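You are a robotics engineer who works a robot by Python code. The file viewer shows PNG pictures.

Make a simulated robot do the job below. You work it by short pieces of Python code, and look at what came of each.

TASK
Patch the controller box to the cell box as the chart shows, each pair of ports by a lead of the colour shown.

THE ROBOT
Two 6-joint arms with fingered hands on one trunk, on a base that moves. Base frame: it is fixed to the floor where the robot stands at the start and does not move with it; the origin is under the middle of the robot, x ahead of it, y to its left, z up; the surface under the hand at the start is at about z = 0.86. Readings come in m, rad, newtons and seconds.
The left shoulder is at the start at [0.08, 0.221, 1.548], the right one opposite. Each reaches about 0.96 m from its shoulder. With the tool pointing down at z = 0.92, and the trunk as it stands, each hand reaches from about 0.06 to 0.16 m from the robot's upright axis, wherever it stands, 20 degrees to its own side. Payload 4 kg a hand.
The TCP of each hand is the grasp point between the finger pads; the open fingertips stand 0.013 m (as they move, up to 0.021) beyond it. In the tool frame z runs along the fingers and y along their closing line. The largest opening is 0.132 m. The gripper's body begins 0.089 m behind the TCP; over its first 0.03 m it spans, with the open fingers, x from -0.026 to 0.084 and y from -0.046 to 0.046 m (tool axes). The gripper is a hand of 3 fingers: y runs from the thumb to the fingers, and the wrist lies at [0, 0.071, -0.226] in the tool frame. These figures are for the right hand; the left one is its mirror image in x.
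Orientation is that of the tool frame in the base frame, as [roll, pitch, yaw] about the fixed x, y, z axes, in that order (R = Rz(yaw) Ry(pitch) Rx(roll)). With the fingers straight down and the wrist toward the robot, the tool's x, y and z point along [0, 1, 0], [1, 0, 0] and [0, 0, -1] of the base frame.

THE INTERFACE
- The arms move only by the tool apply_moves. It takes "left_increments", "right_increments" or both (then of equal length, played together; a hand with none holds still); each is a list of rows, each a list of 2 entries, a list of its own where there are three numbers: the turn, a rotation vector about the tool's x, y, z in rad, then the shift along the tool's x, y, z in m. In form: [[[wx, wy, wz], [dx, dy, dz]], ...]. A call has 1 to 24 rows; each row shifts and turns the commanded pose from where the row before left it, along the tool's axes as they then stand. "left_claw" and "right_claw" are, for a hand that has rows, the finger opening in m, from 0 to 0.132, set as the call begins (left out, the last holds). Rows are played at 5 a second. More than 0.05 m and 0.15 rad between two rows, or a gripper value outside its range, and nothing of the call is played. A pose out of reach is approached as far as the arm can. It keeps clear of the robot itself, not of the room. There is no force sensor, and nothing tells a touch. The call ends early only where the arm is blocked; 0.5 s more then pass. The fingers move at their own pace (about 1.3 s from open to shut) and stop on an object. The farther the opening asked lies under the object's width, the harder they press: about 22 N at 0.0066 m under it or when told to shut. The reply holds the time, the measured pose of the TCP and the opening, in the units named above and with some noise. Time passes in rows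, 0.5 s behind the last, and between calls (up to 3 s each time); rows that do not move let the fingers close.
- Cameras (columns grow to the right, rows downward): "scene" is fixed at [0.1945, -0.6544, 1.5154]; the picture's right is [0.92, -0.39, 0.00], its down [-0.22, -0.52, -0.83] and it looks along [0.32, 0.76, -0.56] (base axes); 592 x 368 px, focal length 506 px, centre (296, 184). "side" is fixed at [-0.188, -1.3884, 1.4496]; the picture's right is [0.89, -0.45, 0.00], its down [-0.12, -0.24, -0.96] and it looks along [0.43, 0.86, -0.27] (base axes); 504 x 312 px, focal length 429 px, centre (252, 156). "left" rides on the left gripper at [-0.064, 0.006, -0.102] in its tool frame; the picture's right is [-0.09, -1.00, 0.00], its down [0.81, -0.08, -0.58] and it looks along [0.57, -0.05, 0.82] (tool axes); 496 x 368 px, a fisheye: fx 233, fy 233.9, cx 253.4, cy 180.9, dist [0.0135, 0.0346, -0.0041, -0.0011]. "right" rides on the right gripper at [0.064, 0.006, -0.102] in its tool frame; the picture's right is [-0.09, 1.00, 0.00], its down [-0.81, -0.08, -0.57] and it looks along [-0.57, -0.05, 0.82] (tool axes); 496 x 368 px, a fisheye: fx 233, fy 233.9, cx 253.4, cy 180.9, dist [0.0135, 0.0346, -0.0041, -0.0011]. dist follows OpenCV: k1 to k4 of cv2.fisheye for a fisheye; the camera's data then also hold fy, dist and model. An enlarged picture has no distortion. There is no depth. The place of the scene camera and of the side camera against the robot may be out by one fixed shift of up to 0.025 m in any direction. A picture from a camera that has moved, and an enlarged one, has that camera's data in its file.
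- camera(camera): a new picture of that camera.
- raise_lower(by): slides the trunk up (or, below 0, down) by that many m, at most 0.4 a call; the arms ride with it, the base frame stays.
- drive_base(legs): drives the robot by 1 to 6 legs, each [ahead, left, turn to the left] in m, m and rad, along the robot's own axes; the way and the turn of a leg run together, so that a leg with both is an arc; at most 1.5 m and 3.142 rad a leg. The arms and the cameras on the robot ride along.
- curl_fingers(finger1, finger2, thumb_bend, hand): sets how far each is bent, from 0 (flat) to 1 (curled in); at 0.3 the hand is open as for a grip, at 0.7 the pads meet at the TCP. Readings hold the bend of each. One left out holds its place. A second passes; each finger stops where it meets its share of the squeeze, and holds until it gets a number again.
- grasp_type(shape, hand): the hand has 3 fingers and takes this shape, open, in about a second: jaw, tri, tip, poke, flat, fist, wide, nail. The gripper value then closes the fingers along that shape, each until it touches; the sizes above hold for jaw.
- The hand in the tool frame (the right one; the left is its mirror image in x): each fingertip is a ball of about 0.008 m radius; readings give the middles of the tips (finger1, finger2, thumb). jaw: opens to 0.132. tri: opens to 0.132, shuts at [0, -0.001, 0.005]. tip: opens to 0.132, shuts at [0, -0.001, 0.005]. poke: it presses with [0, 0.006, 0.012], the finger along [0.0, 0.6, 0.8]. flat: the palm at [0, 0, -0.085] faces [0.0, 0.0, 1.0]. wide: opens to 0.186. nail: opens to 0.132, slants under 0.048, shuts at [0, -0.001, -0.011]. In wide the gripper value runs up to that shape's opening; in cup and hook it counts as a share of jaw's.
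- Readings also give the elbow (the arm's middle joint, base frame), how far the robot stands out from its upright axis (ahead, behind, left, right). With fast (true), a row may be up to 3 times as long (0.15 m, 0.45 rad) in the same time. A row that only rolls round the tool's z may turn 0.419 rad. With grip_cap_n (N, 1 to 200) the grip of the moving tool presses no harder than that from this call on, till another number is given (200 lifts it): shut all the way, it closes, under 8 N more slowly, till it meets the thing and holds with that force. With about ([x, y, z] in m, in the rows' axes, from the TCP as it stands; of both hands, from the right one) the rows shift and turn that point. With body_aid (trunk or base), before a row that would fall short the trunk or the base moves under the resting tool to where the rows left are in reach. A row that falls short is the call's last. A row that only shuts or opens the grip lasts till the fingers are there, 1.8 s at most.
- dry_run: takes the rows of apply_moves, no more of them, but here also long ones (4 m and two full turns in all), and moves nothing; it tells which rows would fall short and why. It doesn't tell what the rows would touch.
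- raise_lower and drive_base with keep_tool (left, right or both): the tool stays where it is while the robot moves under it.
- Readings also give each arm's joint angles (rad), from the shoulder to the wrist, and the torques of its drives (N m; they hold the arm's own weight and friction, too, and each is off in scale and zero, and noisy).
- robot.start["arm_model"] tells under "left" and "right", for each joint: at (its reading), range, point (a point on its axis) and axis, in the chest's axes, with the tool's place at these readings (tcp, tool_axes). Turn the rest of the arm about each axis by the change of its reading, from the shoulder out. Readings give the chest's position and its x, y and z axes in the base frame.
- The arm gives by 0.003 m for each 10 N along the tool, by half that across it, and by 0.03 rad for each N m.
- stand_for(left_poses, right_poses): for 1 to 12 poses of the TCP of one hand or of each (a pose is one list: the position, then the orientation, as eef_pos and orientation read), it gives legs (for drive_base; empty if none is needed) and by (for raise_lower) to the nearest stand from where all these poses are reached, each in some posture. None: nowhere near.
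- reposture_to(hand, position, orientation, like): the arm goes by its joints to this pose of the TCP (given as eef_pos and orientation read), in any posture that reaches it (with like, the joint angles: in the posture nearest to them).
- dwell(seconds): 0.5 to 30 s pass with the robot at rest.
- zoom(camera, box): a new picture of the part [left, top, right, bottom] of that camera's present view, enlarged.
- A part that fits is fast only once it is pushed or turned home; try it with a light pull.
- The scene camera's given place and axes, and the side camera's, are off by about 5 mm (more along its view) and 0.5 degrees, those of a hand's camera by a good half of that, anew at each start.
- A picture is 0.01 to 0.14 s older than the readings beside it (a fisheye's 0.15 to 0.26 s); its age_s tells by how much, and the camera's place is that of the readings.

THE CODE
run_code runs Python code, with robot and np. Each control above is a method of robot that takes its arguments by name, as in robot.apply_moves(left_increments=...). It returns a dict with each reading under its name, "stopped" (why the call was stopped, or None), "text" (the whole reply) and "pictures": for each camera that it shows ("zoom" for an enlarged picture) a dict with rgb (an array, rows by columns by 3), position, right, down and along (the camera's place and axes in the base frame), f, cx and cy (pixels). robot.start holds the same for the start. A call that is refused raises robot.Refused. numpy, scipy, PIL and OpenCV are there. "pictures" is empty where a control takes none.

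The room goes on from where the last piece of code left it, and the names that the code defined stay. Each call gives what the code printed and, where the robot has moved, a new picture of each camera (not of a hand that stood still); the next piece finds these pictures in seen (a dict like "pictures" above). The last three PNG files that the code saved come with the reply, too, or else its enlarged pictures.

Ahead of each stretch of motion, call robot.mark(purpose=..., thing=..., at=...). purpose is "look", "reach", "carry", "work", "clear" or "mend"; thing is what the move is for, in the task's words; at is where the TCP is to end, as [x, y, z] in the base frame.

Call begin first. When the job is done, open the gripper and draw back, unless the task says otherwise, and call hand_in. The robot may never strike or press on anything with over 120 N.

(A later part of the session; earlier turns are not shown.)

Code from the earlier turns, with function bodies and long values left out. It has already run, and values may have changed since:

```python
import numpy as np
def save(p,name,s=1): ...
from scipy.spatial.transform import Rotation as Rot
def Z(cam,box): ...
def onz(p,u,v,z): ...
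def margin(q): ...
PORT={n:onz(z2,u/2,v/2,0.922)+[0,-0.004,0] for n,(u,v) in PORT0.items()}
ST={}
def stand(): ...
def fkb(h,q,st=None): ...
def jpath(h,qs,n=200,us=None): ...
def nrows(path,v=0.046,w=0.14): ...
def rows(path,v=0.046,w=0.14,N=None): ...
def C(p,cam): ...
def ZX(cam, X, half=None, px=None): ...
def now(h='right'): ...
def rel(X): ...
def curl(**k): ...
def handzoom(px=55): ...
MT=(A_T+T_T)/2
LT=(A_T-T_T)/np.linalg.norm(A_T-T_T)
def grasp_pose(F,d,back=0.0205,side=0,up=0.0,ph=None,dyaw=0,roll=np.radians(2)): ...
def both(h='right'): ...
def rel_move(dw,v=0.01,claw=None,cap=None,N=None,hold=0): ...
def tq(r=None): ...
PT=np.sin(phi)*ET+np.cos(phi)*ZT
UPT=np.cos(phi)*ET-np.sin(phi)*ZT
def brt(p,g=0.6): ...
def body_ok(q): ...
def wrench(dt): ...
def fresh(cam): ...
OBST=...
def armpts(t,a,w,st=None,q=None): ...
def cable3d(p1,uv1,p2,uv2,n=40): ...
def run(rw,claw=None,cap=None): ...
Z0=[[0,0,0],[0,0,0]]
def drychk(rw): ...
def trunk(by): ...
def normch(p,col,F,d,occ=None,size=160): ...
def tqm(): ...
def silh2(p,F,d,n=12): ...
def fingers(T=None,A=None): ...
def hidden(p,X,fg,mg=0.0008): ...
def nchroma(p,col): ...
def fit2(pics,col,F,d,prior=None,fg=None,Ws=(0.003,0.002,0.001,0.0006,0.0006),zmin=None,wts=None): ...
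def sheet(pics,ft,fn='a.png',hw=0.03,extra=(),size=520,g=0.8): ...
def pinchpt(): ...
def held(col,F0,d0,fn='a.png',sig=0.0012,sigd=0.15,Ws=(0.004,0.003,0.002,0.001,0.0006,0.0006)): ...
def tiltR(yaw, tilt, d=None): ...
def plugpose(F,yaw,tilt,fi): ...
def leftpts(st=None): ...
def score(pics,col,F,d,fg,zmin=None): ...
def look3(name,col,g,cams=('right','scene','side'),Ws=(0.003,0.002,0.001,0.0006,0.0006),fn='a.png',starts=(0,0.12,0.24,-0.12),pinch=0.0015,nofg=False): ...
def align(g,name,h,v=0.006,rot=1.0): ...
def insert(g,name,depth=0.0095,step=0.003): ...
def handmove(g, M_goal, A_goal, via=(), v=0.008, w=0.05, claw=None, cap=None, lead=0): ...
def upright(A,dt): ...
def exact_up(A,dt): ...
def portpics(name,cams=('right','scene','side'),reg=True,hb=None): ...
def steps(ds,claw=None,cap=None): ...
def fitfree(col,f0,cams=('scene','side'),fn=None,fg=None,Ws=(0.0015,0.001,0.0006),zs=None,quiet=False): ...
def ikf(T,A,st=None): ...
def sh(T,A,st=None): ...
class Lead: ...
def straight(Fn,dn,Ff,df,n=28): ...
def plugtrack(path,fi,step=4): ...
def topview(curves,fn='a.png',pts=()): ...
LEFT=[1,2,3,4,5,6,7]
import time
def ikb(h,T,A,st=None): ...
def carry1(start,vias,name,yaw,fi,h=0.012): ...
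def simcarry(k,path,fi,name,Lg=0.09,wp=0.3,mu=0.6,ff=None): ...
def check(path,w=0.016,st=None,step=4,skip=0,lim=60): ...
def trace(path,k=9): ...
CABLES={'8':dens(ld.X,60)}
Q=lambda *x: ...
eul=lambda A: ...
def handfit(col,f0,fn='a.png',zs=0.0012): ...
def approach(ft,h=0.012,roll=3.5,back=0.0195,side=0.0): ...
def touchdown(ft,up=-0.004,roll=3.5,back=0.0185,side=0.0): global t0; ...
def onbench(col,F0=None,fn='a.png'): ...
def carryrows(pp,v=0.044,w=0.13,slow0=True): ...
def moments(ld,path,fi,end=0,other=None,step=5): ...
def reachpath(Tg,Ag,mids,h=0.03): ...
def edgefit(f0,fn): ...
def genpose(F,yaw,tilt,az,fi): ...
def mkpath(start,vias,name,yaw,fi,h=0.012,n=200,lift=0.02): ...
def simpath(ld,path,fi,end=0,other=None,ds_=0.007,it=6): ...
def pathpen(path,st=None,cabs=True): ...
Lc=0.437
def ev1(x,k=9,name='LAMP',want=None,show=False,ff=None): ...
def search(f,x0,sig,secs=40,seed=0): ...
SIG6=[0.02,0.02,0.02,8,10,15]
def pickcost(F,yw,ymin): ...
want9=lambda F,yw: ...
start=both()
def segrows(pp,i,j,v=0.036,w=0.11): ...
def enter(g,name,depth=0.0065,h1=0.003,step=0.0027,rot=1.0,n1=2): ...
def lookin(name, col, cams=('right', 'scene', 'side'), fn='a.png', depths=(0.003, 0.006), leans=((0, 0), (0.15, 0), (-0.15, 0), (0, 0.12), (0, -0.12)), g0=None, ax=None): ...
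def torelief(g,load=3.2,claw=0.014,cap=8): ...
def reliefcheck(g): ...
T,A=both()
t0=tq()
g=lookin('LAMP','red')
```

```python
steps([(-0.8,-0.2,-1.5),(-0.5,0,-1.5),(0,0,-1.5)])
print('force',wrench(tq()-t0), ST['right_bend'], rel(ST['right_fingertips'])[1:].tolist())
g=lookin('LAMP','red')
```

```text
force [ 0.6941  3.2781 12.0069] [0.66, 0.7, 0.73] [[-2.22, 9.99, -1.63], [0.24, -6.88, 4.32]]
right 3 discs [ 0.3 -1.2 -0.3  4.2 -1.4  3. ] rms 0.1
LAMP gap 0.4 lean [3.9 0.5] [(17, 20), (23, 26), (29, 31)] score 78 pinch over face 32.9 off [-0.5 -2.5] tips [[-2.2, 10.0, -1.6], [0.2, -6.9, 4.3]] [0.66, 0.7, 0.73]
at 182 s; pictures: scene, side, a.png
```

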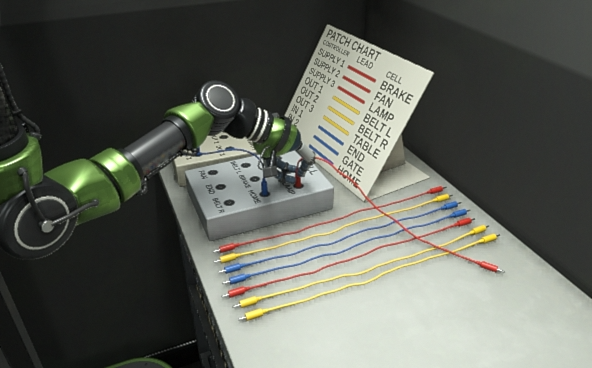

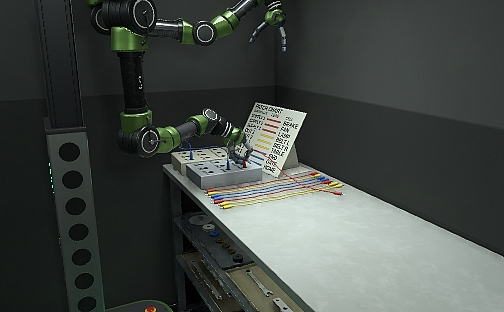

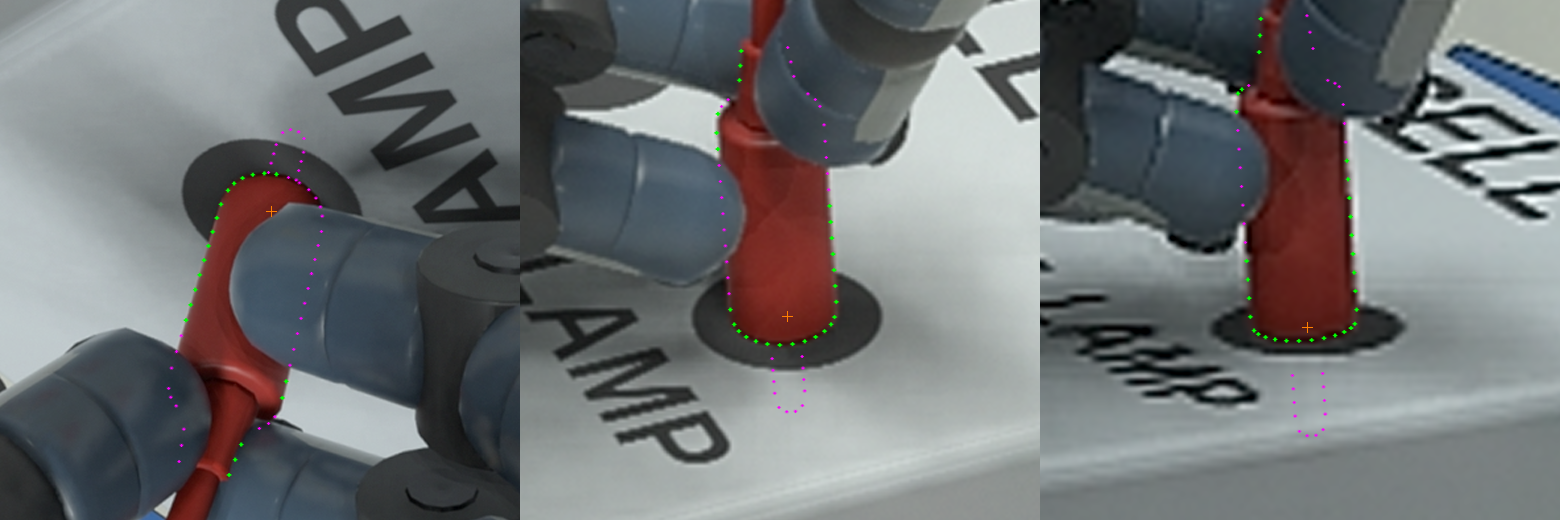

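```python
steps([(1.5,0.2,-1.0),(0,0,0),(0.3,0,3),(0,0,3),(0,0,2.5),(0,0,2.5)])
print('force',wrench(tq()-t0), ST['right_bend'], rel(ST['right_fingertips'])[1:].tolist())
g=lookin('LAMP','red')
```

```text
force [ 3.0891  0.5893 -3.4124] [0.66, 0.68, 0.73] [[0.36, 12.95, -1.26], [0.1, -4.83, 4.71]]
right 3 discs [-0.1 -1.7 -0.2  0.8 -0.7 -0. ] rms 0.02
LAMP gap 0.4 lean [4.2 1.9] [(11, 13), (20, 22), (23, 23)] score 57 pinch over face 34.0 off [-0.1 -3.1] tips [[0.4, 13.0, -1.3], [0.1, -4.8, 4.7]] [0.66, 0.68, 0.73]
at 184 s; pictures: scene, side, a.png
```

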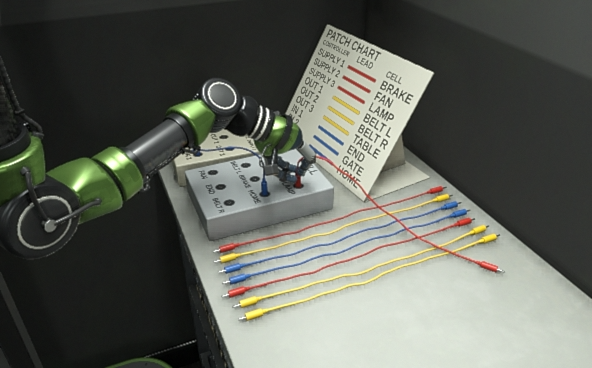

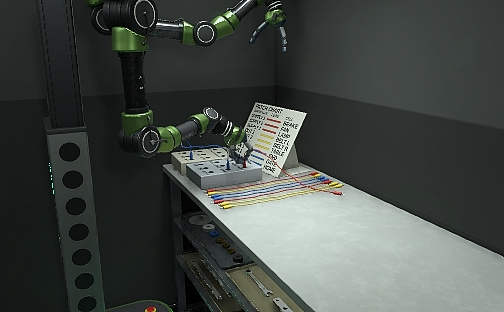

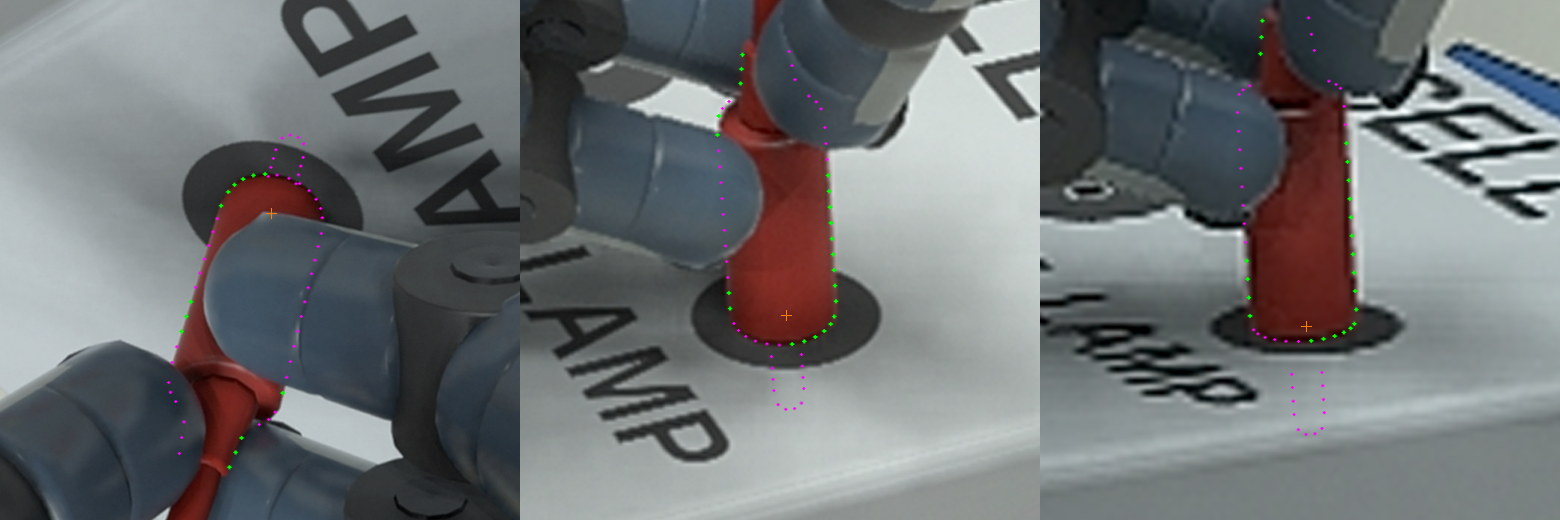

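```python
print({k:v for k,v in OBST.items()}, LEFT, Lc, CABLES.keys(), stand())
```

```text
{'cell': ([0.335, 0.095, 0.86], [0.61, 0.29, 0.921]), 'ctrl': ([0.32, 0.29, 0.86], [0.61, 0.5, 0.921]), 'chart': ([0.68, 0.1, 0.86], [0.88, 0.5, 0.87]), 'table': ([0.297, -1.5, 0.5], [0.92, 0.52, 0.86]), 'back': ([0.915, -2, 0], [2, 2, 3]), 'left': ([-2, 0.515, 0], [2, 2, 3])} [1, 2, 3, 4, 5, 6, 7] 0.437 dict_keys(['8']) (0.0058, 0.1642, 0.002, 1.5025)
at 184 s; pictures: none, as the robot has not moved
```

```python
p=C(fresh('scene'),'scene')
F0=onz(p,498,270,0.866); T0=onz(p,480,263,0.866); d0=(F0-T0)/np.linalg.norm(F0-T0); print(F0,d0)
f9=fitfree('red',dict(F=F0,d=d0),fn='a.png')
for zc in (1.5025,1.47,1.44,1.41,1.38):
    st=stand()[:3]+(zc,)
    for dy in (0,-8,-15):
        for ph in (25,30):
            T,A=grasp_pose(f9['F'],f9['d'],dyaw=np.radians(dy),ph=np.radians(ph)); print(zc,dy,ph,sh(T,A,st),end=' | ')
    print()
```

```text
[ 0.7954 -0.1915  0.866 ] [ 0.5261 -0.8504  0.    ]
('scene', 'side') F [ 0.7957 -0.1841  0.8664] yaw -54.2 dz -0.007 [(50, 60), (41, 60)]
1.5025 0 25 None | 1.5025 0 30 None | 1.5025 -8 25 None | 1.5025 -8 30 None | 1.5025 -15 25 None | 1.5025 -15 30 None | 
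1.47 0 25 [ 0.2945  1.7954  0.1781 -0.1152] m-0.06 b0.37 | 1.47 0 30 [ 0.4797  2.6532  0.2442 -0.9365] m0.13 b0.36 | 1.47 -8 25 None | 1.47 -8 30 None | 1.47 -15 25 None | 1.47 -15 30 None | 
1.44 0 25 [ 0.6836  2.5697  0.3247 -0.9102] m0.29 b0.33 | 1.44 0 30 [ 0.7429  2.8482  0.403  -1.1415] m0.01 b0.33 | 1.44 -8 25 [ 0.4409  2.1121  0.369  -0.3519] m0.09 b0.37 | 1.44 -8 30 [ 0.5639  2.4844  0.4129 -0.6843] m0.21 b0.36 | 1.44 -15 25 None | 1.44 -15 30 None | 
1.41 0 25 [ 0.8689  2.7248  0.4407 -1.077 ] m0.14 b0.31 | 1.41 0 30 [ 0.9083  2.9116  0.5208 -1.2121] m-0.05 b0.32 | 1.41 -8 25 [ 0.7169  2.4157  0.4844 -0.6843] m0.37 b0.34 | 1.41 -8 30 [ 0.7784  2.6414  0.5365 -0.8603] m0.22 b0.34 | 1.41 -15 25 [ 0.4883  2.1606  0.5242 -0.3389] m0.14 b0.37 | 1.41 -15 30 [ 0.6041  2.4196  0.5582 -0.5564] m0.25 b0.37 | 
1.38 0 25 [ 1.0077  2.8002  0.5419 -1.1624] m0.06 b0.30 | 1.38 0 30 [ 1.0364  2.9459  0.6227 -1.2528] m-0.08 b0.31 | 1.38 -8 25 [ 0.8827  2.5437  0.5813 -0.8326] m0.32 b0.33 | 1.38 -8 30 [ 0.9259  2.7177  0.6386 -0.9519] m0.14 b0.33 | 1.38 -15 25 [ 0.7265  2.3522  0.626  -0.5667] m0.38 b0.35 | 1.38 -15 30 [ 0.7922  2.538   0.6646 -0.7007] m0.32 b0.35 |
at 184 s; pictures: a.png
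```

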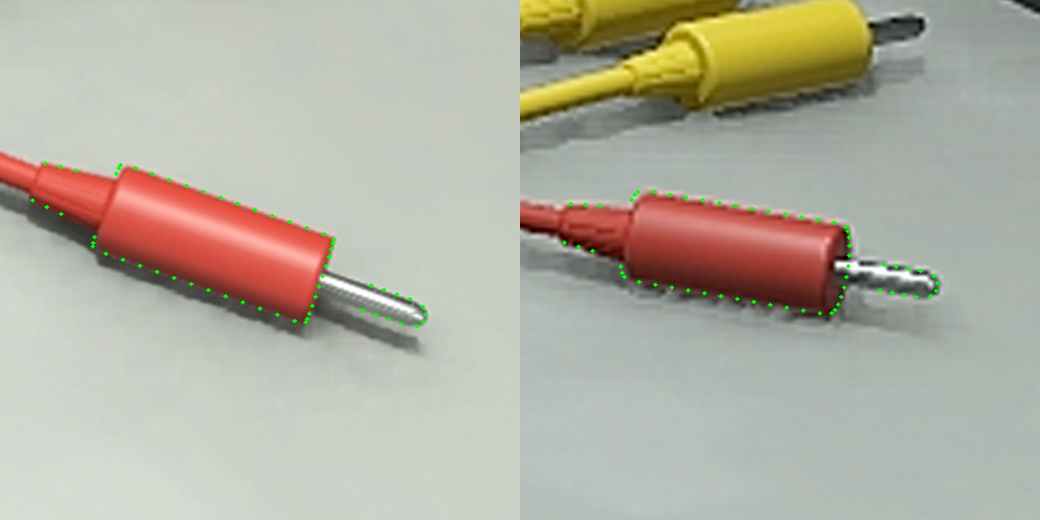

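```python
p1=C(Z('scene',[280,130,510,290]),'scene'); p2=C(Z('side',[230,130,350,210]),'side')
print(p1['rgb'].shape,p2['rgb'].shape)
save(brt(p1,0.8)['rgb'],'a.png'); save(brt(p2,0.8)['rgb'],'b.png')
```

```text
(368, 592, 3) (312, 504, 3)
at 184 s; pictures: a.png, b.png
```

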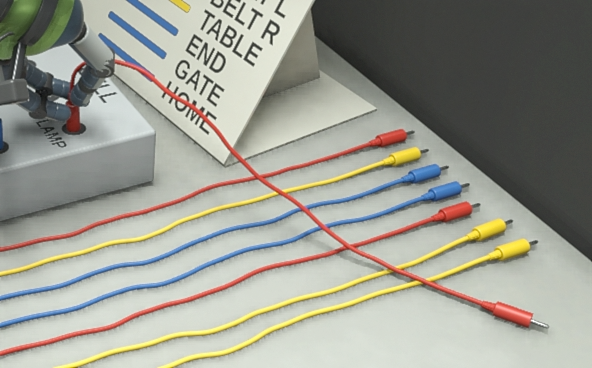

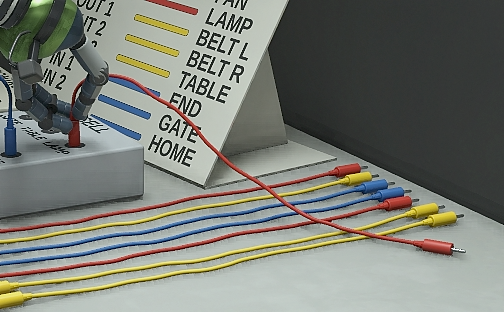

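```python
uv1=[(72,95),(76,70),(95,60),(118,62),(150,76),(185,100),(215,128),(240,160),(275,190),(310,215),(350,247),(400,272),(450,292),(485,304)]
uv2=[(74,112),(76,88),(92,76),(112,76),(140,86),(170,106),(198,132),(222,158),(260,184),(300,212),(350,230),(400,240),(415,243)]
X9=cable3d(p1,np.array(uv1,float),p2,np.array(uv2,float)); print(X9[::3].round(3), np.linalg.norm(np.diff(X9,axis=0),axis=1).sum())
for zc in (1.44,1.42):
  st=stand()[:3]+(zc,)
  for dy in (0,-4,-8):
    for ph in (25,27):
        T,A=grasp_pose(f9['F'],f9['d'],dyaw=np.radians(dy),ph=np.radians(ph)); P,R,N=armpts(T,A,0.012,st); D=np.linalg.norm(P[:,None]-X9[None,:-6],axis=2)-R[:,None]; i,j=np.unravel_index(D.argmin(),D.shape)
        print(zc,dy,ph,sh(T,A,st),'| up',sh(T+[0,0,0.03],A,st),'cable %.0f'%(D.min()*1e3),N[i],X9[j].round(2))
print(np.array(ST['right_joint angles']).round(2), ST['left_eef_pos'])
```

```text
[[ 0.526  0.097  0.981]
 [ 0.549  0.118  0.996]
 [ 0.575  0.094  1.   ]
 [ 0.597  0.072  0.989]
 [ 0.617  0.052  0.971]
 [ 0.636  0.034  0.948]
 [ 0.649  0.012  0.928]
 [ 0.666 -0.012  0.912]
 [ 0.689 -0.029  0.893]
 [ 0.705 -0.054  0.879]
 [ 0.722 -0.08   0.872]
 [ 0.741 -0.105  0.867]
 [ 0.757 -0.131  0.868]
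 [ 0.775 -0.155  0.867]] 0.4699389350863211
1.44 0 25 [ 0.6836  2.5697  0.3247 -0.9102] m0.29 b0.33 | up [ 0.8689  2.7248  0.4407 -1.077 ] m0.14 b0.31 cable 11 ball [ 0.71 -0.06  0.88]
1.44 0 27 [ 0.7107  2.6966  0.3546 -1.0186] m0.17 b0.33 | up [ 0.8869  2.8068  0.4722 -1.1386] m0.06 b0.31 cable 15 ball [ 0.71 -0.06  0.88]
1.44 -4 25 [ 0.5879  2.3457  0.3465 -0.6392] m0.24 b0.35 | up [ 0.8013  2.5633  0.4599 -0.8752] m0.30 b0.33 cable 12 ball [ 0.71 -0.06  0.88]
1.44 -4 27 [ 0.6241  2.4895  0.3681 -0.7655] m0.27 b0.34 | up [ 0.8232  2.6544  0.4853 -0.9462] m0.21 b0.33 cable 17 ball [ 0.71 -0.06  0.88]
1.44 -8 25 [ 0.4409  2.1121  0.369  -0.3519] m0.09 b0.37 | up [ 0.7169  2.4157  0.4844 -0.6843] m0.37 b0.34 cable 9 fore [0.64 0.02 0.95]
1.44 -8 27 [ 0.5004  2.2805  0.3839 -0.5056] m0.15 b0.36 | up [ 0.7445  2.5125  0.5038 -0.7617] m0.35 b0.34 cable 17 wrist [0.64 0.02 0.95]
1.42 0 25 [ 0.8142  2.6869  0.4041 -1.0355] m0.18 b0.32 | up [ 0.9649  2.7796  0.5093 -1.1386] m0.08 b0.31 cable 11 ball [ 0.71 -0.06  0.88]
1.42 0 27 [ 0.8344  2.7793  0.4353 -1.108 ] m0.08 b0.32 | up [ 0.9794  2.8473  0.5413 -1.185 ] m0.02 b0.31 cable 15 ball [ 0.71 -0.06  0.88]
1.42 -4 25 [ 0.7406  2.5112  0.4242 -0.8176] m0.35 b0.33 | up [ 0.9051  2.6382  0.527  -0.9601] m0.22 b0.32 cable 12 ball [ 0.71 -0.06  0.88]
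1.42 -4 27 [ 0.7656  2.6141  0.4487 -0.9011] m0.25 b0.33 | up [ 0.9226  2.7133  0.5536 -1.014 ] m0.15 b0.32 cable 17 ball [ 0.71 -0.06  0.88]
1.42 -8 25 [ 0.6458  2.3491  0.449  -0.6098] m0.30 b0.35 | up [ 0.8331  2.509   0.5502 -0.7916] m0.35 b0.33 cable 9 wrist [0.64 0.02 0.95]
1.42 -8 27 [ 0.6785  2.4591  0.4672 -0.7013] m0.33 b0.35 | up [ 0.8545  2.5887  0.5715 -0.8503] m0.27 b0.33 cable 17 wrist [0.64 0.02 0.95]
[-0.54 -0.09  0.    1.81  2.31  0.97  1.44] [0.7438, 0.3056, 1.4011]
at 184 s; pictures: none, as the robot has not moved
```

```python
P=PORT['LAMP']; CABLES['9']=np.r_[[P+[0,0,0.04],P+[0.001,-0.002,0.06]],X9[3:-4]]
T,A=both()
Tg,Ag=grasp_pose(f9['F'],f9['d'],dyaw=np.radians(-4),ph=np.radians(26))
print('tool x world',A[:,0],'z',A[:,2])
q1=ikb('right',T+[-0.012,-0.006,0.02],A); q2=ikb('right',T+[-0.03,-0.02,0.08],A)
qe=ikb('right',Tg+[0,0,0.095],Ag); print(q1.round(2),q2.round(2),qe.round(2))
qm=0.5*(q2+qe); t,a,_,_=fkb('right',qm); print(t)
qm=ikb('right',t+[0,0,0.05],a)
path=jpath('right',[q1,q2,qm,qe],n=240); print(check(path,0.026,skip=12)); trace(path,13)
```

```text
tool x world [-0.4047 -0.8282 -0.3876] z [ 0.4562  0.1845 -0.8706]
[-0.53 -0.12  0.    1.88  2.33  1.    1.39] [-0.52 -0.15  0.    2.09  2.41  1.12  1.24] [-0.04  0.54  0.    0.83  2.62  0.48 -0.92]
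[ 0.647  -0.0141  0.9548]
margin (0.24, 220, 4) body 0.09 dq 0.06 rows 18 qend [-0.04  0.54  0.83  2.62  0.48 -0.92] {'cell': (39, 'B0', 12), 'cab8': (6, 'B2', 12), 'cab9': (4, 'T0', 16)}
0 [0.542 0.124 0.959] z [ 0.46  0.18 -0.87] W [0.38 0.12 1.13] [-0.53 -0.08  1.79  2.31  0.96  1.43]
19 [0.528 0.111 1.007] z [ 0.46  0.19 -0.87] W [0.37 0.11 1.18] [-0.52 -0.12  1.97  2.37  1.05  1.33]
39 [0.515 0.102 1.035] z [ 0.44  0.17 -0.88] W [0.36 0.1  1.21] [-0.51 -0.14  2.07  2.42  1.12  1.19]
59 [0.525 0.089 1.023] z [ 0.38  0.08 -0.92] W [0.38 0.1  1.21] [-0.48 -0.1   2.02  2.47  1.1   0.98]
79 [0.554 0.066 1.011] z [ 0.32 -0.07 -0.94] W [0.42 0.1  1.2 ] [-0.42 -0.01  1.91  2.51  1.05  0.7 ]
99 [0.595 0.035 1.005] z [ 0.29 -0.23 -0.93] W [0.46 0.09 1.19] [-0.36  0.08  1.78  2.55  1.    0.41]
119 [ 0.635 -0.001  1.004] z [ 0.28 -0.39 -0.88] W [0.5  0.08 1.19] [-0.3   0.18  1.64  2.58  0.94  0.15]
139 [ 0.667 -0.032  1.003] z [ 0.28 -0.51 -0.82] W [0.54 0.06 1.18] [-0.25  0.25  1.52  2.59  0.88 -0.06]
159 [ 0.696 -0.063  1.001] z [ 0.3  -0.6  -0.74] W [0.56 0.05 1.16] [-0.21  0.31  1.39  2.6   0.82 -0.26]
179 [ 0.724 -0.092  0.998] z [ 0.32 -0.68 -0.66] W [0.59 0.03 1.15] [-0.16  0.37  1.26  2.61  0.75 -0.45]
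199 [ 0.749 -0.119  0.992] z [ 0.36 -0.73 -0.58] W [0.61 0.01 1.13] [-0.12  0.43  1.12  2.61  0.66 -0.62]
219 [ 0.77  -0.143  0.984] z [ 0.4  -0.76 -0.5 ] W [ 0.62 -0.01  1.12] [-0.08  0.49  0.98  2.62  0.58 -0.78]
239 [ 0.785 -0.165  0.971] z [ 0.45 -0.78 -0.44] W [ 0.63 -0.03  1.1 ] [-0.04  0.54  0.83  2.62  0.48 -0.92]
at 184 s; pictures: none, as the robot has not moved
```

```python
q1=ikb('right',T+[-0.010,-0.014,0.018],A); q2=ikb('right',T+[-0.02,-0.04,0.07],A)
qm=0.5*(q2+qe); t,a,_,_=fkb('right',qm); qm=ikb('right',t+[0,0,0.075],a)
path=jpath('right',[q1,q2,qm,qe],n=240); print(check(path,0.014,skip=12))
Ts=np.array([t for t,_ in path]); s=np.r_[0,np.cumsum(np.linalg.norm(np.diff(Ts,axis=0),axis=1))][1:]
rw=[Z0]*2+rows(path,np.interp(s,[0,0.03,0.08],[0.014,0.025,0.046]),0.14); print(len(rw))
if drychk(rw):
    robot.mark(purpose='reach',thing='free plug of the red lead',at=(Tg+[0,0,0.035]).round(3).tolist())
    run(rw,claw=0.012,cap=10); trunk(-0.06); print(stand(),ST['right_eef_pos'],Tg)
    fh=handfit('red',f9)
```

```text
margin (0.23, 116, 4) body 0.08 dq 0.06 rows 18 qend [-0.04  0.54  0.83  2.62  0.48 -0.92] {'cell': (35, 'B0', 12), 'cab8': (13, 'B2', 12), 'cab9': (6, 'A0', 12)}
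21
(0.0049, 0.1649, 0.002, 1.4448) [0.7833, -0.1653, 0.9124] [ 0.7846 -0.1651  0.8756]
plug [ 0.7941 -0.1845  0.8658] yaw -57.1 [(47, 54)] rel [ 20.93   2.22 -39.12]
at 190 s; pictures: scene, right, left, side, a.png
```

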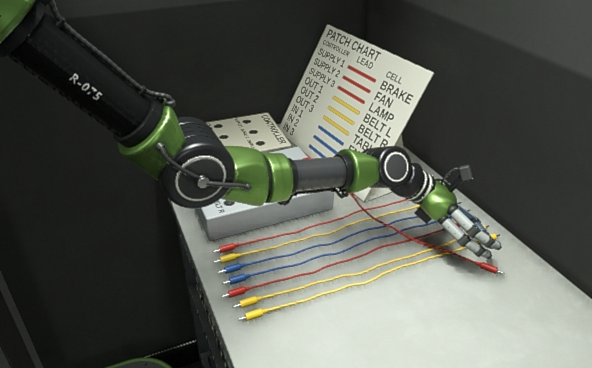

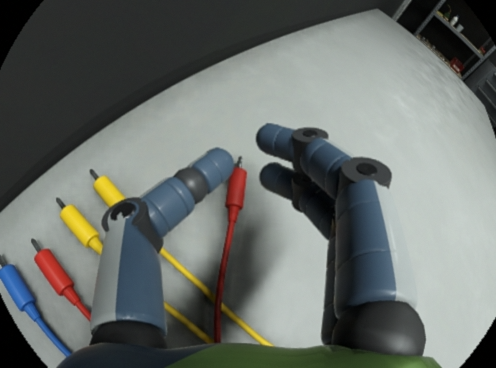

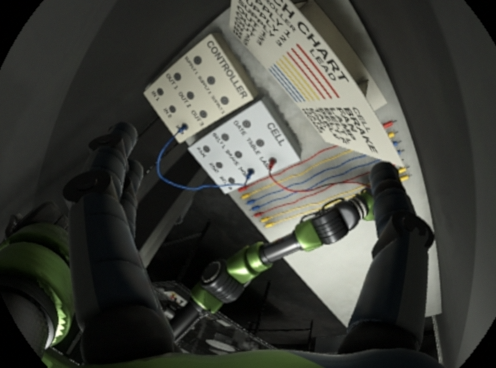

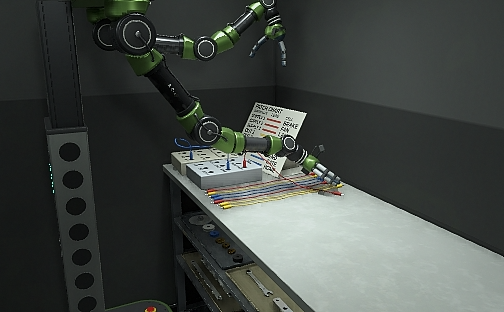

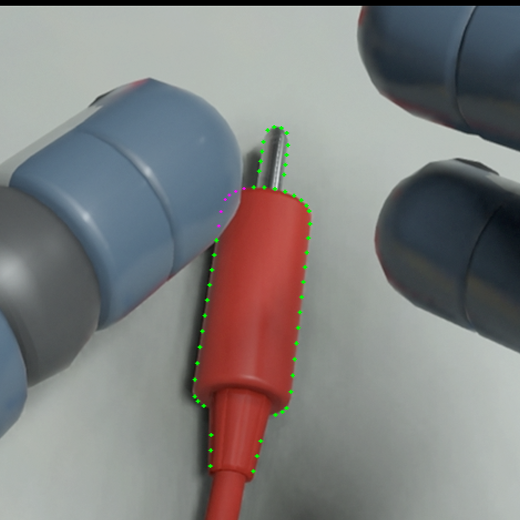

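```python
T,A=grasp_pose(fh['F'],fh['d'],roll=np.radians(3)); print(sh(T,A))
approach(fh,roll=3,back=0.018); fh=handfit('red',fh)
```

```text
[ 0.5845  2.3382  0.3056 -0.6355] m0.23 b0.34
plug [ 0.7919 -0.1836  0.8658] yaw -57.1 [(43, 54)] rel [ 18.12   0.4  -14.48]
at 192 s; pictures: scene, right, side, a.png
```

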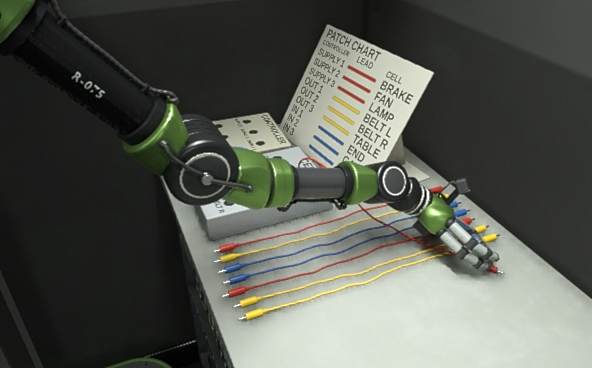

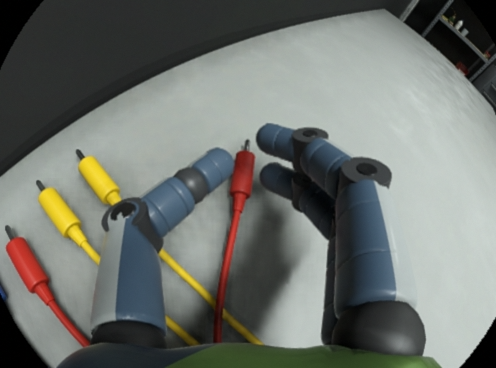

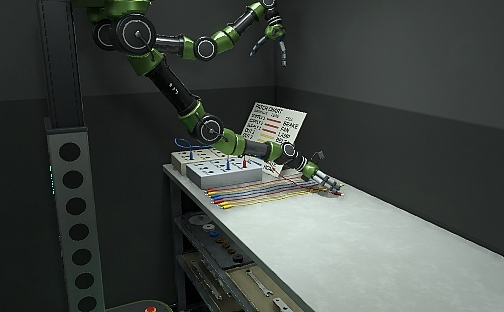

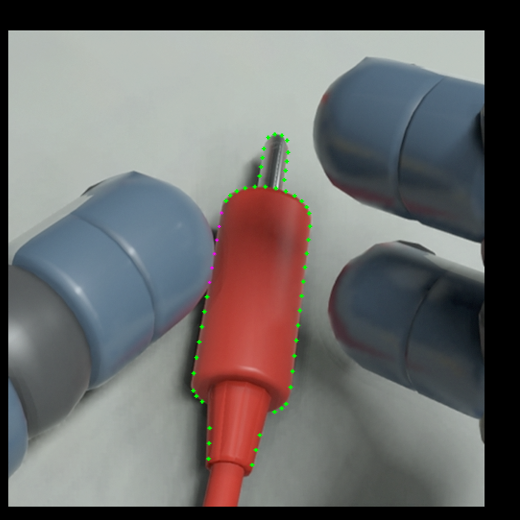

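```python
touchdown(fh,up=-0.0025,back=0.018,roll=3)
robot.camera(camera='right'); tn,an=now(); print('rel',rel(an.T@(fh['F']-tn)))
fh2=handfit('red',fh,fn='b.png')
```

```text
force [0.4689 1.2448 5.3435] z 0.8751 cmd 0.8724 tips [[-0.65, 16.24, 1.17], [0.39, -14.99, -0.41]]
rel [18.08  2.31 -2.24]
plug [ 0.7931 -0.1826  0.8656] yaw -57.5 [(36, 45)] rel [17.9   0.88 -2.49]
at 193 s; pictures: scene, right, side, b.png
```

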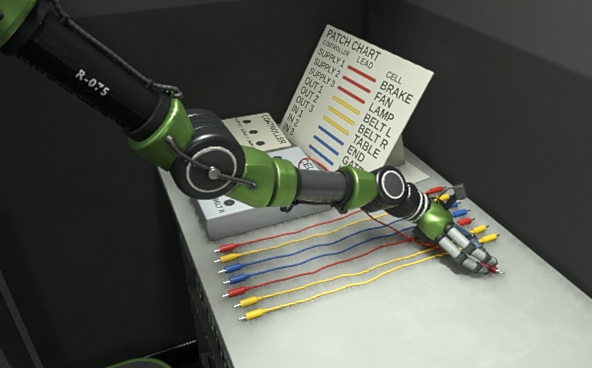

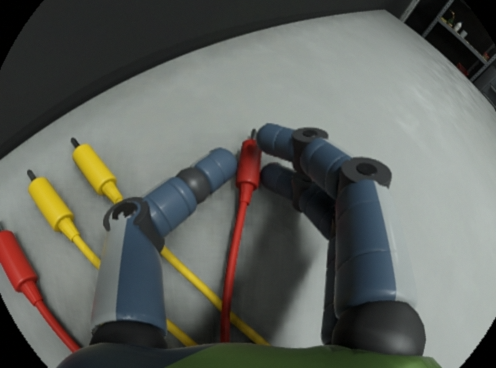

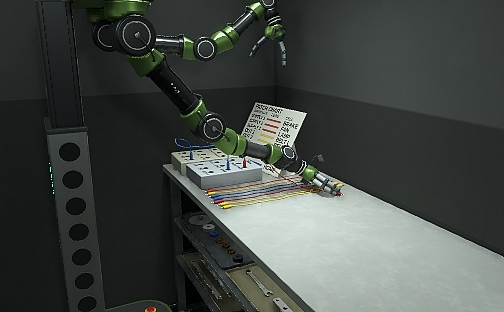

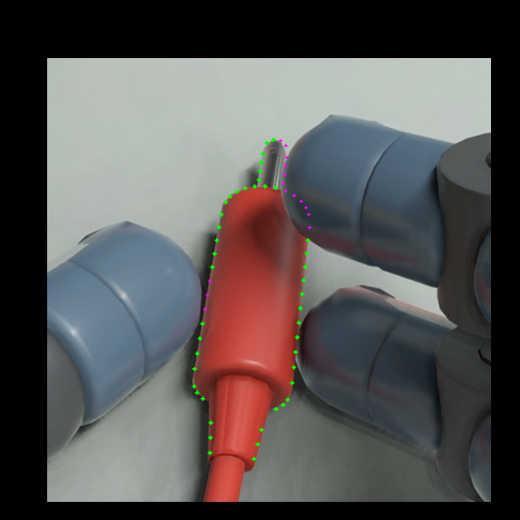

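```python
curl(finger2=0.69,thumb_bend=0.72)
robot.mark(purpose='carry',thing='second plug of the red lead to SUPPLY 3',at=[0.53,0.33,0.97])
tn,an=now(); Ft=an.T@(fh2['F']-tn); dt=an.T@fh2['d']
rel_move([-0.002,0.003,0.016],v=0.007)
fi=held('red',Ft,dt)
```

```text
bend [0.66, 0.65, 0.7] tips rel [[10.28, 5.13, 20.65], [2.45, 15.93, -0.75], [3.14, -9.78, 0.55]] w 0.0099
held F [22.72  4.32 -2.05] lat/up deg [-0.  -2.2] pinch back 17.7 off [1.8 2. ] [(18, 25)] [0.3  0.04 0.52 0.36 0.09] bend [0.66, 0.63, 0.7]
at 196 s; pictures: scene, right, side, a.png
```

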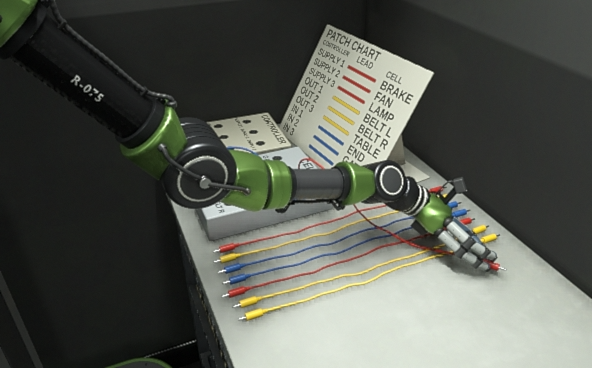

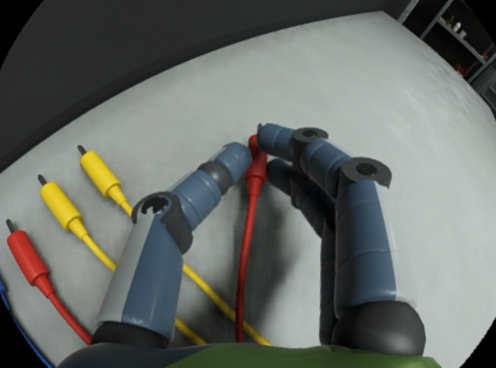

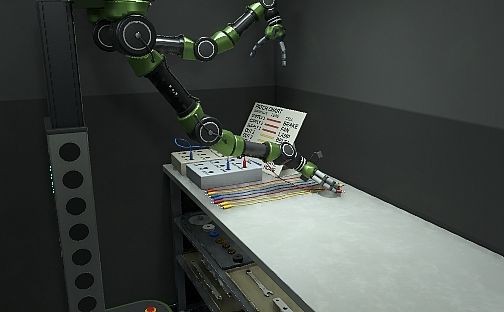

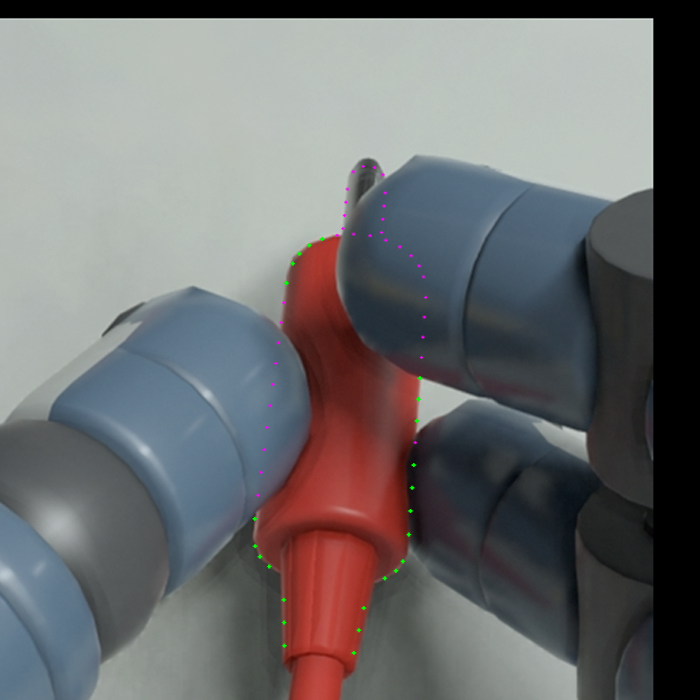

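```python
def lookheld(col,fi,fn='a.png'):
    robot.camera(camera='right'); p=handzoom(50); T,A=now()
    F=T+A@fi['F']; d=A@fi['d']; out=[]
    for cam in ('scene','side'):
        pc=C(ZX(cam,F-0.012*d),cam); out.append(pc)
    return T,A,F,d,out
T,A,F,d,pcs=lookheld('red',fi)
ft=fit2(pcs,'red',F,d,None,fingers(T,A),(0.003,0.002,0.001,0.0006)); print(ft['F'],ft['d'],F,d,ft['inl']); sheet(pcs,ft,'a.png')
print(np.degrees([(A.T@ft['d'])@LT,(A.T@ft['d'])@UPT]), rel(ST['right_fingertips']))
```

```text
[ 0.79   -0.1912  0.8791] [ 0.6134 -0.7896 -0.0159] [ 0.7898 -0.1868  0.8788] [ 0.5455 -0.8375 -0.0316] [(33, 45), (26, 41)]
[-4.8242 -1.4937] [[10.28  5.13 20.65]
 [ 4.88 19.37  0.07]
 [ 5.32 -7.1   1.23]]
at 196 s; pictures: a.png
```

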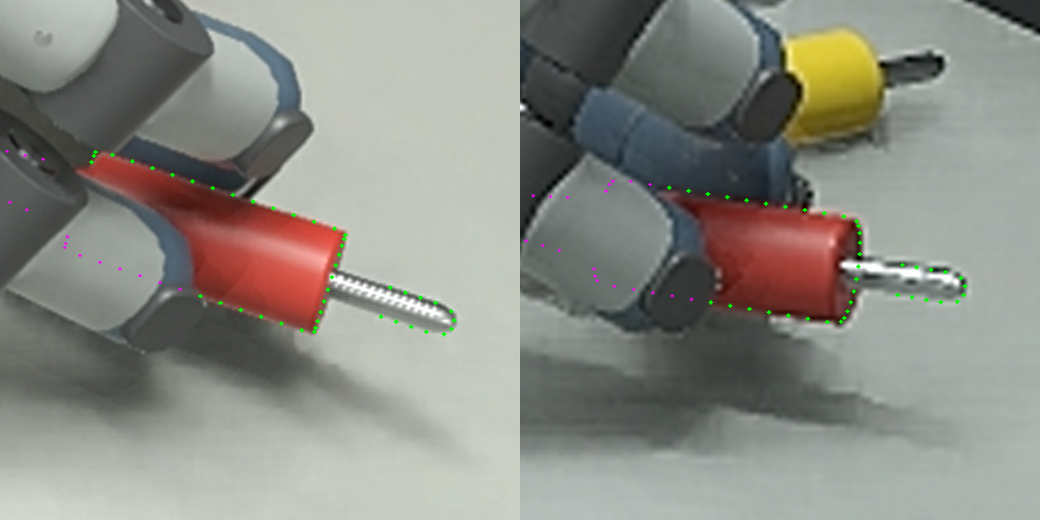

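```python
fin=dict(F=MT+0.022*PT+0.003*LT,d=PT)
for name in ('SUPPLY 3','SUPPLY 1','SUPPLY 2','OUT 3','OUT 1','IN 2','IN 1','BELT R','FAN','BELT L','GATE'):
    for zc in (1.4448,1.475,1.5025):
        st=stand()[:3]+(zc,); o=[]
        for yw in (10,25,40,55,70):
            T,A=plugpose(PORT[name]+[0,0,0.03],yw,0,fin); q=ikf(T,A,st); o.append('None' if q is None else '%d: m%.2f b%.2f q5 %.2f'%(yw,margin(q),body_ok(q),q[5]))
        print(name,zc,' | '.join(o))
```

```text
SUPPLY 3 1.4448 10: m0.32 b0.21 q5 1.68 | 25: m0.53 b0.20 q5 1.48 | 40: m0.42 b0.19 q5 1.28 | 55: m0.20 b0.19 q5 1.11 | 70: m-0.08 b0.20 q5 1.01
SUPPLY 3 1.475 10: m0.37 b0.21 q5 1.63 | 25: m0.58 b0.19 q5 1.43 | 40: m0.44 b0.19 q5 1.22 | 55: m0.22 b0.19 q5 1.04 | 70: m-0.07 b0.19 q5 0.92
SUPPLY 3 1.5025 10: m0.42 b0.21 q5 1.59 | 25: m0.59 b0.19 q5 1.38 | 40: m0.46 b0.18 q5 1.16 | 55: m0.25 b0.18 q5 0.97 | 70: m-0.06 b0.19 q5 0.85
SUPPLY 1 1.4448 10: m0.37 b0.24 q5 1.63 | 25: m0.55 b0.23 q5 1.46 | 40: m0.52 b0.23 q5 1.27 | 55: m0.34 b0.23 q5 1.09 | 70: m0.09 b0.24 q5 0.94
SUPPLY 1 1.475 10: m0.41 b0.25 q5 1.57 | 25: m0.60 b0.23 q5 1.40 | 40: m0.54 b0.23 q5 1.21 | 55: m0.37 b0.23 q5 1.02 | 70: m0.11 b0.23 q5 0.86
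SUPPLY 1 1.5025 10: m0.26 b0.25 q5 1.50 | 25: m0.55 b0.23 q5 1.35 | 40: m0.56 b0.23 q5 1.15 | 55: m0.40 b0.23 q5 0.96 | 70: m0.14 b0.23 q5 0.79
SUPPLY 2 1.4448 10: m0.33 b0.23 q5 1.68 | 25: m0.52 b0.22 q5 1.48 | 40: m0.47 b0.21 q5 1.29 | 55: m0.28 b0.21 q5 1.11 | 70: m0.01 b0.22 q5 0.98
SUPPLY 2 1.475 10: m0.38 b0.23 q5 1.63 | 25: m0.58 b0.21 q5 1.43 | 40: m0.49 b0.21 q5 1.23 | 55: m0.30 b0.21 q5 1.04 | 70: m0.02 b0.21 q5 0.90
SUPPLY 2 1.5025 10: m0.43 b0.23 q5 1.58 | 25: m0.61 b0.21 q5 1.38 | 40: m0.51 b0.21 q5 1.17 | 55: m0.33 b0.21 q5 0.98 | 70: m0.04 b0.21 q5 0.83
OUT 3 1.4448 10: m0.20 b0.17 q5 1.81 | 25: m0.40 b0.16 q5 1.60 | 40: m0.48 b0.15 q5 1.40 | 55: m0.29 b0.15 q5 1.21 | 70: m0.02 b0.15 q5 1.07
OUT 3 1.475 10: m0.24 b0.17 q5 1.76 | 25: m0.46 b0.16 q5 1.55 | 40: m0.50 b0.15 q5 1.33 | 55: m0.31 b0.14 q5 1.13 | 70: m0.03 b0.15 q5 0.99
OUT 3 1.5025 10: m0.29 b0.17 q5 1.72 | 25: m0.50 b0.16 q5 1.50 | 40: m0.51 b0.15 q5 1.28 | 55: m0.33 b0.14 q5 1.07 | 70: m0.05 b0.14 q5 0.91
OUT 1 1.4448 10: m0.23 b0.20 q5 1.78 | 25: m0.41 b0.19 q5 1.59 | 40: m0.55 b0.19 q5 1.40 | 55: m0.40 b0.19 q5 1.21 | 70: m0.17 b0.19 q5 1.04
OUT 1 1.475 10: m0.28 b0.20 q5 1.72 | 25: m0.47 b0.19 q5 1.54 | 40: m0.56 b0.19 q5 1.34 | 55: m0.42 b0.19 q5 1.14 | 70: m0.19 b0.19 q5 0.97
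OUT 1 1.5025 10: m0.34 b0.20 q5 1.67 | 25: m0.52 b0.19 q5 1.49 | 40: m0.58 b0.19 q5 1.29 | 55: m0.44 b0.19 q5 1.08 | 70: m0.22 b0.19 q5 0.90
IN 2 1.4448 10: m0.07 b0.16 q5 1.94 | 25: m0.27 b0.15 q5 1.74 | 40: m0.48 b0.14 q5 1.53 | 55: m0.43 b0.14 q5 1.33 | 70: m0.20 b0.14 q5 1.15
IN 2 1.475 10: m0.12 b0.16 q5 1.89 | 25: m0.32 b0.15 q5 1.69 | 40: m0.53 b0.14 q5 1.47 | 55: m0.44 b0.14 q5 1.26 | 70: m0.22 b0.14 q5 1.08
IN 2 1.5025 10: m0.16 b0.15 q5 1.84 | 25: m0.37 b0.15 q5 1.64 | 40: m0.58 b0.14 q5 1.42 | 55: m0.46 b0.14 q5 1.20 | 70: m0.25 b0.14 q5 1.01
IN 1 1.4448 10: m0.10 b0.17 q5 1.90 | 25: m0.29 b0.16 q5 1.72 | 40: m0.49 b0.16 q5 1.52 | 55: m0.46 b0.16 q5 1.32 | 70: m0.26 b0.16 q5 1.14
IN 1 1.475 10: m0.15 b0.17 q5 1.85 | 25: m0.34 b0.16 q5 1.67 | 40: m0.54 b0.16 q5 1.47 | 55: m0.48 b0.16 q5 1.26 | 70: m0.28 b0.16 q5 1.07
IN 1 1.5025 10: m0.21 b0.17 q5 1.80 | 25: m0.39 b0.16 q5 1.62 | 40: m0.59 b0.16 q5 1.42 | 55: m0.50 b0.15 q5 1.20 | 70: m0.31 b0.16 q5 1.00
BELT R 1.4448 10: m0.28 b0.07 q5 1.73 | 25: m0.30 b0.08 q5 1.47 | 40: m0.26 b0.09 q5 1.22 | 55: m0.00 b0.08 q5 1.04 | 70: m-0.18 b0.06 q5 1.02
BELT R 1.475 10: m0.34 b0.07 q5 1.67 | 25: m0.37 b0.09 q5 1.40 | 40: m0.34 b0.09 q5 1.14 | 55: m0.02 b0.08 q5 0.95 | 70: m-0.18 b0.06 q5 0.92
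BELT R 1.5025 10: m0.39 b0.07 q5 1.62 | 25: m0.45 b0.09 q5 1.35 | 40: m0.37 b0.09 q5 1.07 | 55: m0.04 b0.08 q5 0.87 | 70: m-0.17 b0.06 q5 0.84
FAN 1.4448 10: m0.13 b0.12 q5 1.88 | 25: m0.35 b0.11 q5 1.66 | 40: m0.46 b0.09 q5 1.43 | 55: m0.27 b0.08 q5 1.22 | 70: m-0.03 b0.08 q5 1.08
FAN 1.475 10: m0.18 b0.12 q5 1.83 | 25: m0.41 b0.10 q5 1.60 | 40: m0.50 b0.09 q5 1.36 | 55: m0.29 b0.08 q5 1.14 | 70: m-0.01 b0.07 q5 0.99
FAN 1.5025 10: m0.22 b0.12 q5 1.79 | 25: m0.46 b0.10 q5 1.55 | 40: m0.51 b0.09 q5 1.30 | 55: m0.31 b0.07 q5 1.07 | 70: m0.00 b0.07 q5 0.91
BELT L 1.4448 10: m0.26 b0.15 q5 1.75 | 25: m0.48 b0.14 q5 1.53 | 40: m0.40 b0.13 q5 1.32 | 55: m0.16 b0.12 q5 1.15 | 70: m-0.15 b0.12 q5 1.05
BELT L 1.475 10: m0.31 b0.15 q5 1.70 | 25: m0.53 b0.13 q5 1.47 | 40: m0.41 b0.12 q5 1.25 | 55: m0.18 b0.11 q5 1.07 | 70: m-0.14 b0.12 q5 0.96
BELT L 1.5025 10: m0.35 b0.14 q5 1.65 | 25: m0.58 b0.13 q5 1.42 | 40: m0.43 b0.12 q5 1.19 | 55: m0.20 b0.11 q5 1.00 | 70: m-0.13 b0.11 q5 0.89
GATE 1.4448 10: m0.38 b0.19 q5 1.63 | 25: m0.51 b0.18 q5 1.42 | 40: m0.33 b0.17 q5 1.23 | 55: m0.07 b0.17 q5 1.08 | 70: m-0.24 b0.18 q5 1.02
GATE 1.475 10: m0.43 b0.19 q5 1.58 | 25: m0.52 b0.17 q5 1.36 | 40: m0.35 b0.16 q5 1.16 | 55: m0.09 b0.16 q5 1.00 | 70: m-0.24 b0.17 q5 0.93
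GATE 1.5025 10: m0.48 b0.19 q5 1.53 | 25: m0.54 b0.17 q5 1.31 | 40: m0.37 b0.16 q5 1.10 | 55: m0.11 b0.16 q5 0.93 | 70: m-0.24 b0.17 q5 0.85
at 196 s; pictures: none, as the robot has not moved
```

```python
def leadfrom(P,Xc,F,d,n=28):
    a=P+[0,0,0.039]; b=F-0.039*d; Y=np.r_[[a],Xc,[b]]; s=np.r_[0,np.cumsum(np.linalg.norm(np.diff(Y,axis=0),axis=1))]
    u=np.linspace(0,s[-1],n-2); X=np.r_[[P],np.c_[[np.interp(u,s,Y[:,k]) for k in range(3)]].T,[F]]
    ld=Lead(X,Lg=0.09,wp=0.4,mu=0.8,L=Lc)
    for i in range(6): ld.step({0:P,1:a,-1:F,-2:b})
    return ld
def simp2(ld,path,fi,other,ds_=0.008,it=6):
    out=[]; Xs=[]; Fp=dp=None; ks=2e4
    for t,a in path:
        F=t+a@fi['F']; d=a@fi['d']
        if Fp is None: Fp,dp=F,d
        n=max(1,int(np.ceil(max(np.linalg.norm(F-Fp),0.04*np.linalg.norm(d-dp))/ds_)))
        for u in np.arange(1,n+1)/n:
            f=Fp+u*(F-Fp); e=dp+u*(d-dp); e/=np.linalg.norm(e); ld.step({-1:f,-2:f-0.039*e,0:other,1:other+[0,0,0.039]},it if u<1 else it+4)
        X=ld.X[::-1]; f0=ks*(X[0]-F); f1=ks*(X[1]-F+0.039*d); c=F-0.019*d; M=np.cross(X[0]-c,f0)+np.cross(X[1]-c,f1)
        P,R,N=armpts(t,a,0.01); Y=X[3:-2]; Y=np.r_[Y,(Y[1:]+Y[:-1])/2]; cl=(np.linalg.norm(P[:,None]-Y[None],axis=2).min(1)-R).min()
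        out.append([M@a@LT*1e3,M@a@UPT*1e3,cl*1e3]); Xs.append(ld.X.copy()); Fp,dp=F,d
    return np.array(out),Xs
def ev2(x,name,other,ld0,show=False,wf=None):
    vias=x[:-1].reshape(-1,6); pp=mkpath(start,vias,name,x[-1],fi,n=24); pen=pathpen(pp)
    if pen>40 and not show: return 100+pen
    ld=copy.deepcopy(ld0); m,Xs=simp2(ld,pp+[plugpose(PORT[name],x[-1],0,fi)],fi,PORT[other])
    touch=np.mean(np.maximum(0,3-m[:,2]))*1.5; land=wf(ld.X) if wf else 0
    c=np.mean(m[:,0]**4)**0.25+pen+touch+land+0.35*nrows(pp)
    if show: print('cost %.1f pen %.1f touch %.1f land %.1f rows %d'%(c,pen,touch,land,nrows(pp)),'\n Mp',m[:,0].round(0),'\n My',m[:,1].round(0),'\n clear',m[:,2].round(0),'\n mid',ld.X[14].round(3)); return Xs
    return c
import copy
CABLES.pop('9',None)
start=both(); t,a=start
ld0=leadfrom(PORT['LAMP'],X9[3:-3],t+a@fi['F'],a@fi['d']); print(ld0.X[::3].round(3))
# yaw/tilt/az of the present pose
d=a@fi['d']; print('d',d, 'az of tail',np.degrees(np.arctan2(-d[1],-d[0])))
best=min([(Rot.from_matrix(genpose([0,0,0],yw,90,az,fi)[1].T@a).magnitude(),yw,az) for yw in range(-180,180,5) for az in range(-180,180,5)]); print(best)
```

```text
[[ 0.543  0.132  0.92 ]
 [ 0.556  0.122  0.989]
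 [ 0.595  0.09   0.987]
 [ 0.624  0.064  0.952]
 [ 0.646  0.038  0.912]
 [ 0.669  0.005  0.878]
 [ 0.695 -0.037  0.862]
 [ 0.722 -0.081  0.865]
 [ 0.749 -0.125  0.876]
 [ 0.789 -0.187  0.879]]
d [ 0.5454 -0.8376 -0.0322] az of tail 123.06801193071826
(0.06025171288108924, 120, 125)
at 196 s; pictures: none, as the robot has not moved
```

```python
x0=np.r_[0.74,-0.14,0.92,95,65,110, 0.60,-0.02,0.99,60,30,80, 0.53,0.2,1.03,40,5,60, 30]
t1=time.time(); Xs=ev2(x0,'SUPPLY 3','LAMP',ld0,True); print(time.time()-t1)
xa=search(lambda x:ev2(x,'SUPPLY 3','LAMP',ld0),x0,np.array(SIG6*3+[4]),secs=100); print(xa[:-1].reshape(-1,6).round(2),xa[-1])
Xs=ev2(xa,'SUPPLY 3','LAMP',ld0,True)
pp=mkpath(start,xa[:-1].reshape(-1,6),'SUPPLY 3',xa[-1],fi); print(check(pp,0.01))
topview([(X,(255-8*i,0,8*i)) for i,X in list(enumerate(Xs))[::3]]+[(CABLES['8'],(0,0,255))])
```

```text
cost 123.4 pen 98.6 touch 0.0 land 0.0 rows 20 
 Mp [ 9. 13. 14. 15. 16. 17. 18. 19. 20. 21. 21. 21. 20. 19. 18. 18. 18. 16. 14. 15. 19. 18. 16. 15. 15.] 
 My [ 0.  0. -0. -0. -0.  0.  0.  0. -0. -1. -3. -5. -7. -9. -9. -8. -4.  4. 11. 11.  3. -4. -6. -7. -7.] 
 clear [34. 34. 34. 34. 35. 35. 35. 35. 35. 35. 34. 33. 32. 31. 30. 31. 34. 37. 35. 36. 36. 32. 30. 29. 29.] 
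 mid [0.675 0.248 0.99 ]
0.3261129856109619
evals 412 cost 21.8
[[ 0.77 -0.13  0.9  58.14 56.82 94.6 ]
 [ 0.57  0.02  0.95 48.29 55.53 59.27]
 [ 0.56  0.25  1.03 33.09 12.46 72.78]] 46.97531669619101
cost 21.8 pen 0.0 touch 0.0 land 0.0 rows 22 
 Mp [ 9. 12. 13. 13. 13. 13. 13. 13. 14. 13. 11.  6.  4.  5.  8. 12. 20. 20. 17. 15. 13. 16. 15. 13. 12.] 
 My [  0.   1.   2.   3.   4.   5.   6.   8.   8.   1. -11. -16. -17. -18. -19. -19.  -5.   7.  11.  14.  15.  13.  -9. -11. -11.] 
 clear [34. 35. 35. 36. 36. 37. 37. 36. 36. 37. 31. 26. 24. 22. 22. 24. 22. 27. 34. 34. 33. 35. 28. 26. 26.] 
 mid [0.675 0.248 0.99 ]
margin (0.29, 4, 4) body 0.19 dq 0.11 rows 23 qend [-0.78  0.26  1.65  2.54  1.23  1.23] {'cell': (38, 'B0', 199), 'ctrl': (31, 'B0', 199), 'table': (13, 'A0', 0), 'leftarm': (17, 'fore', 172), 'cab8': (29, 'fore', 199)}
at 196 s; pictures: a.png
```

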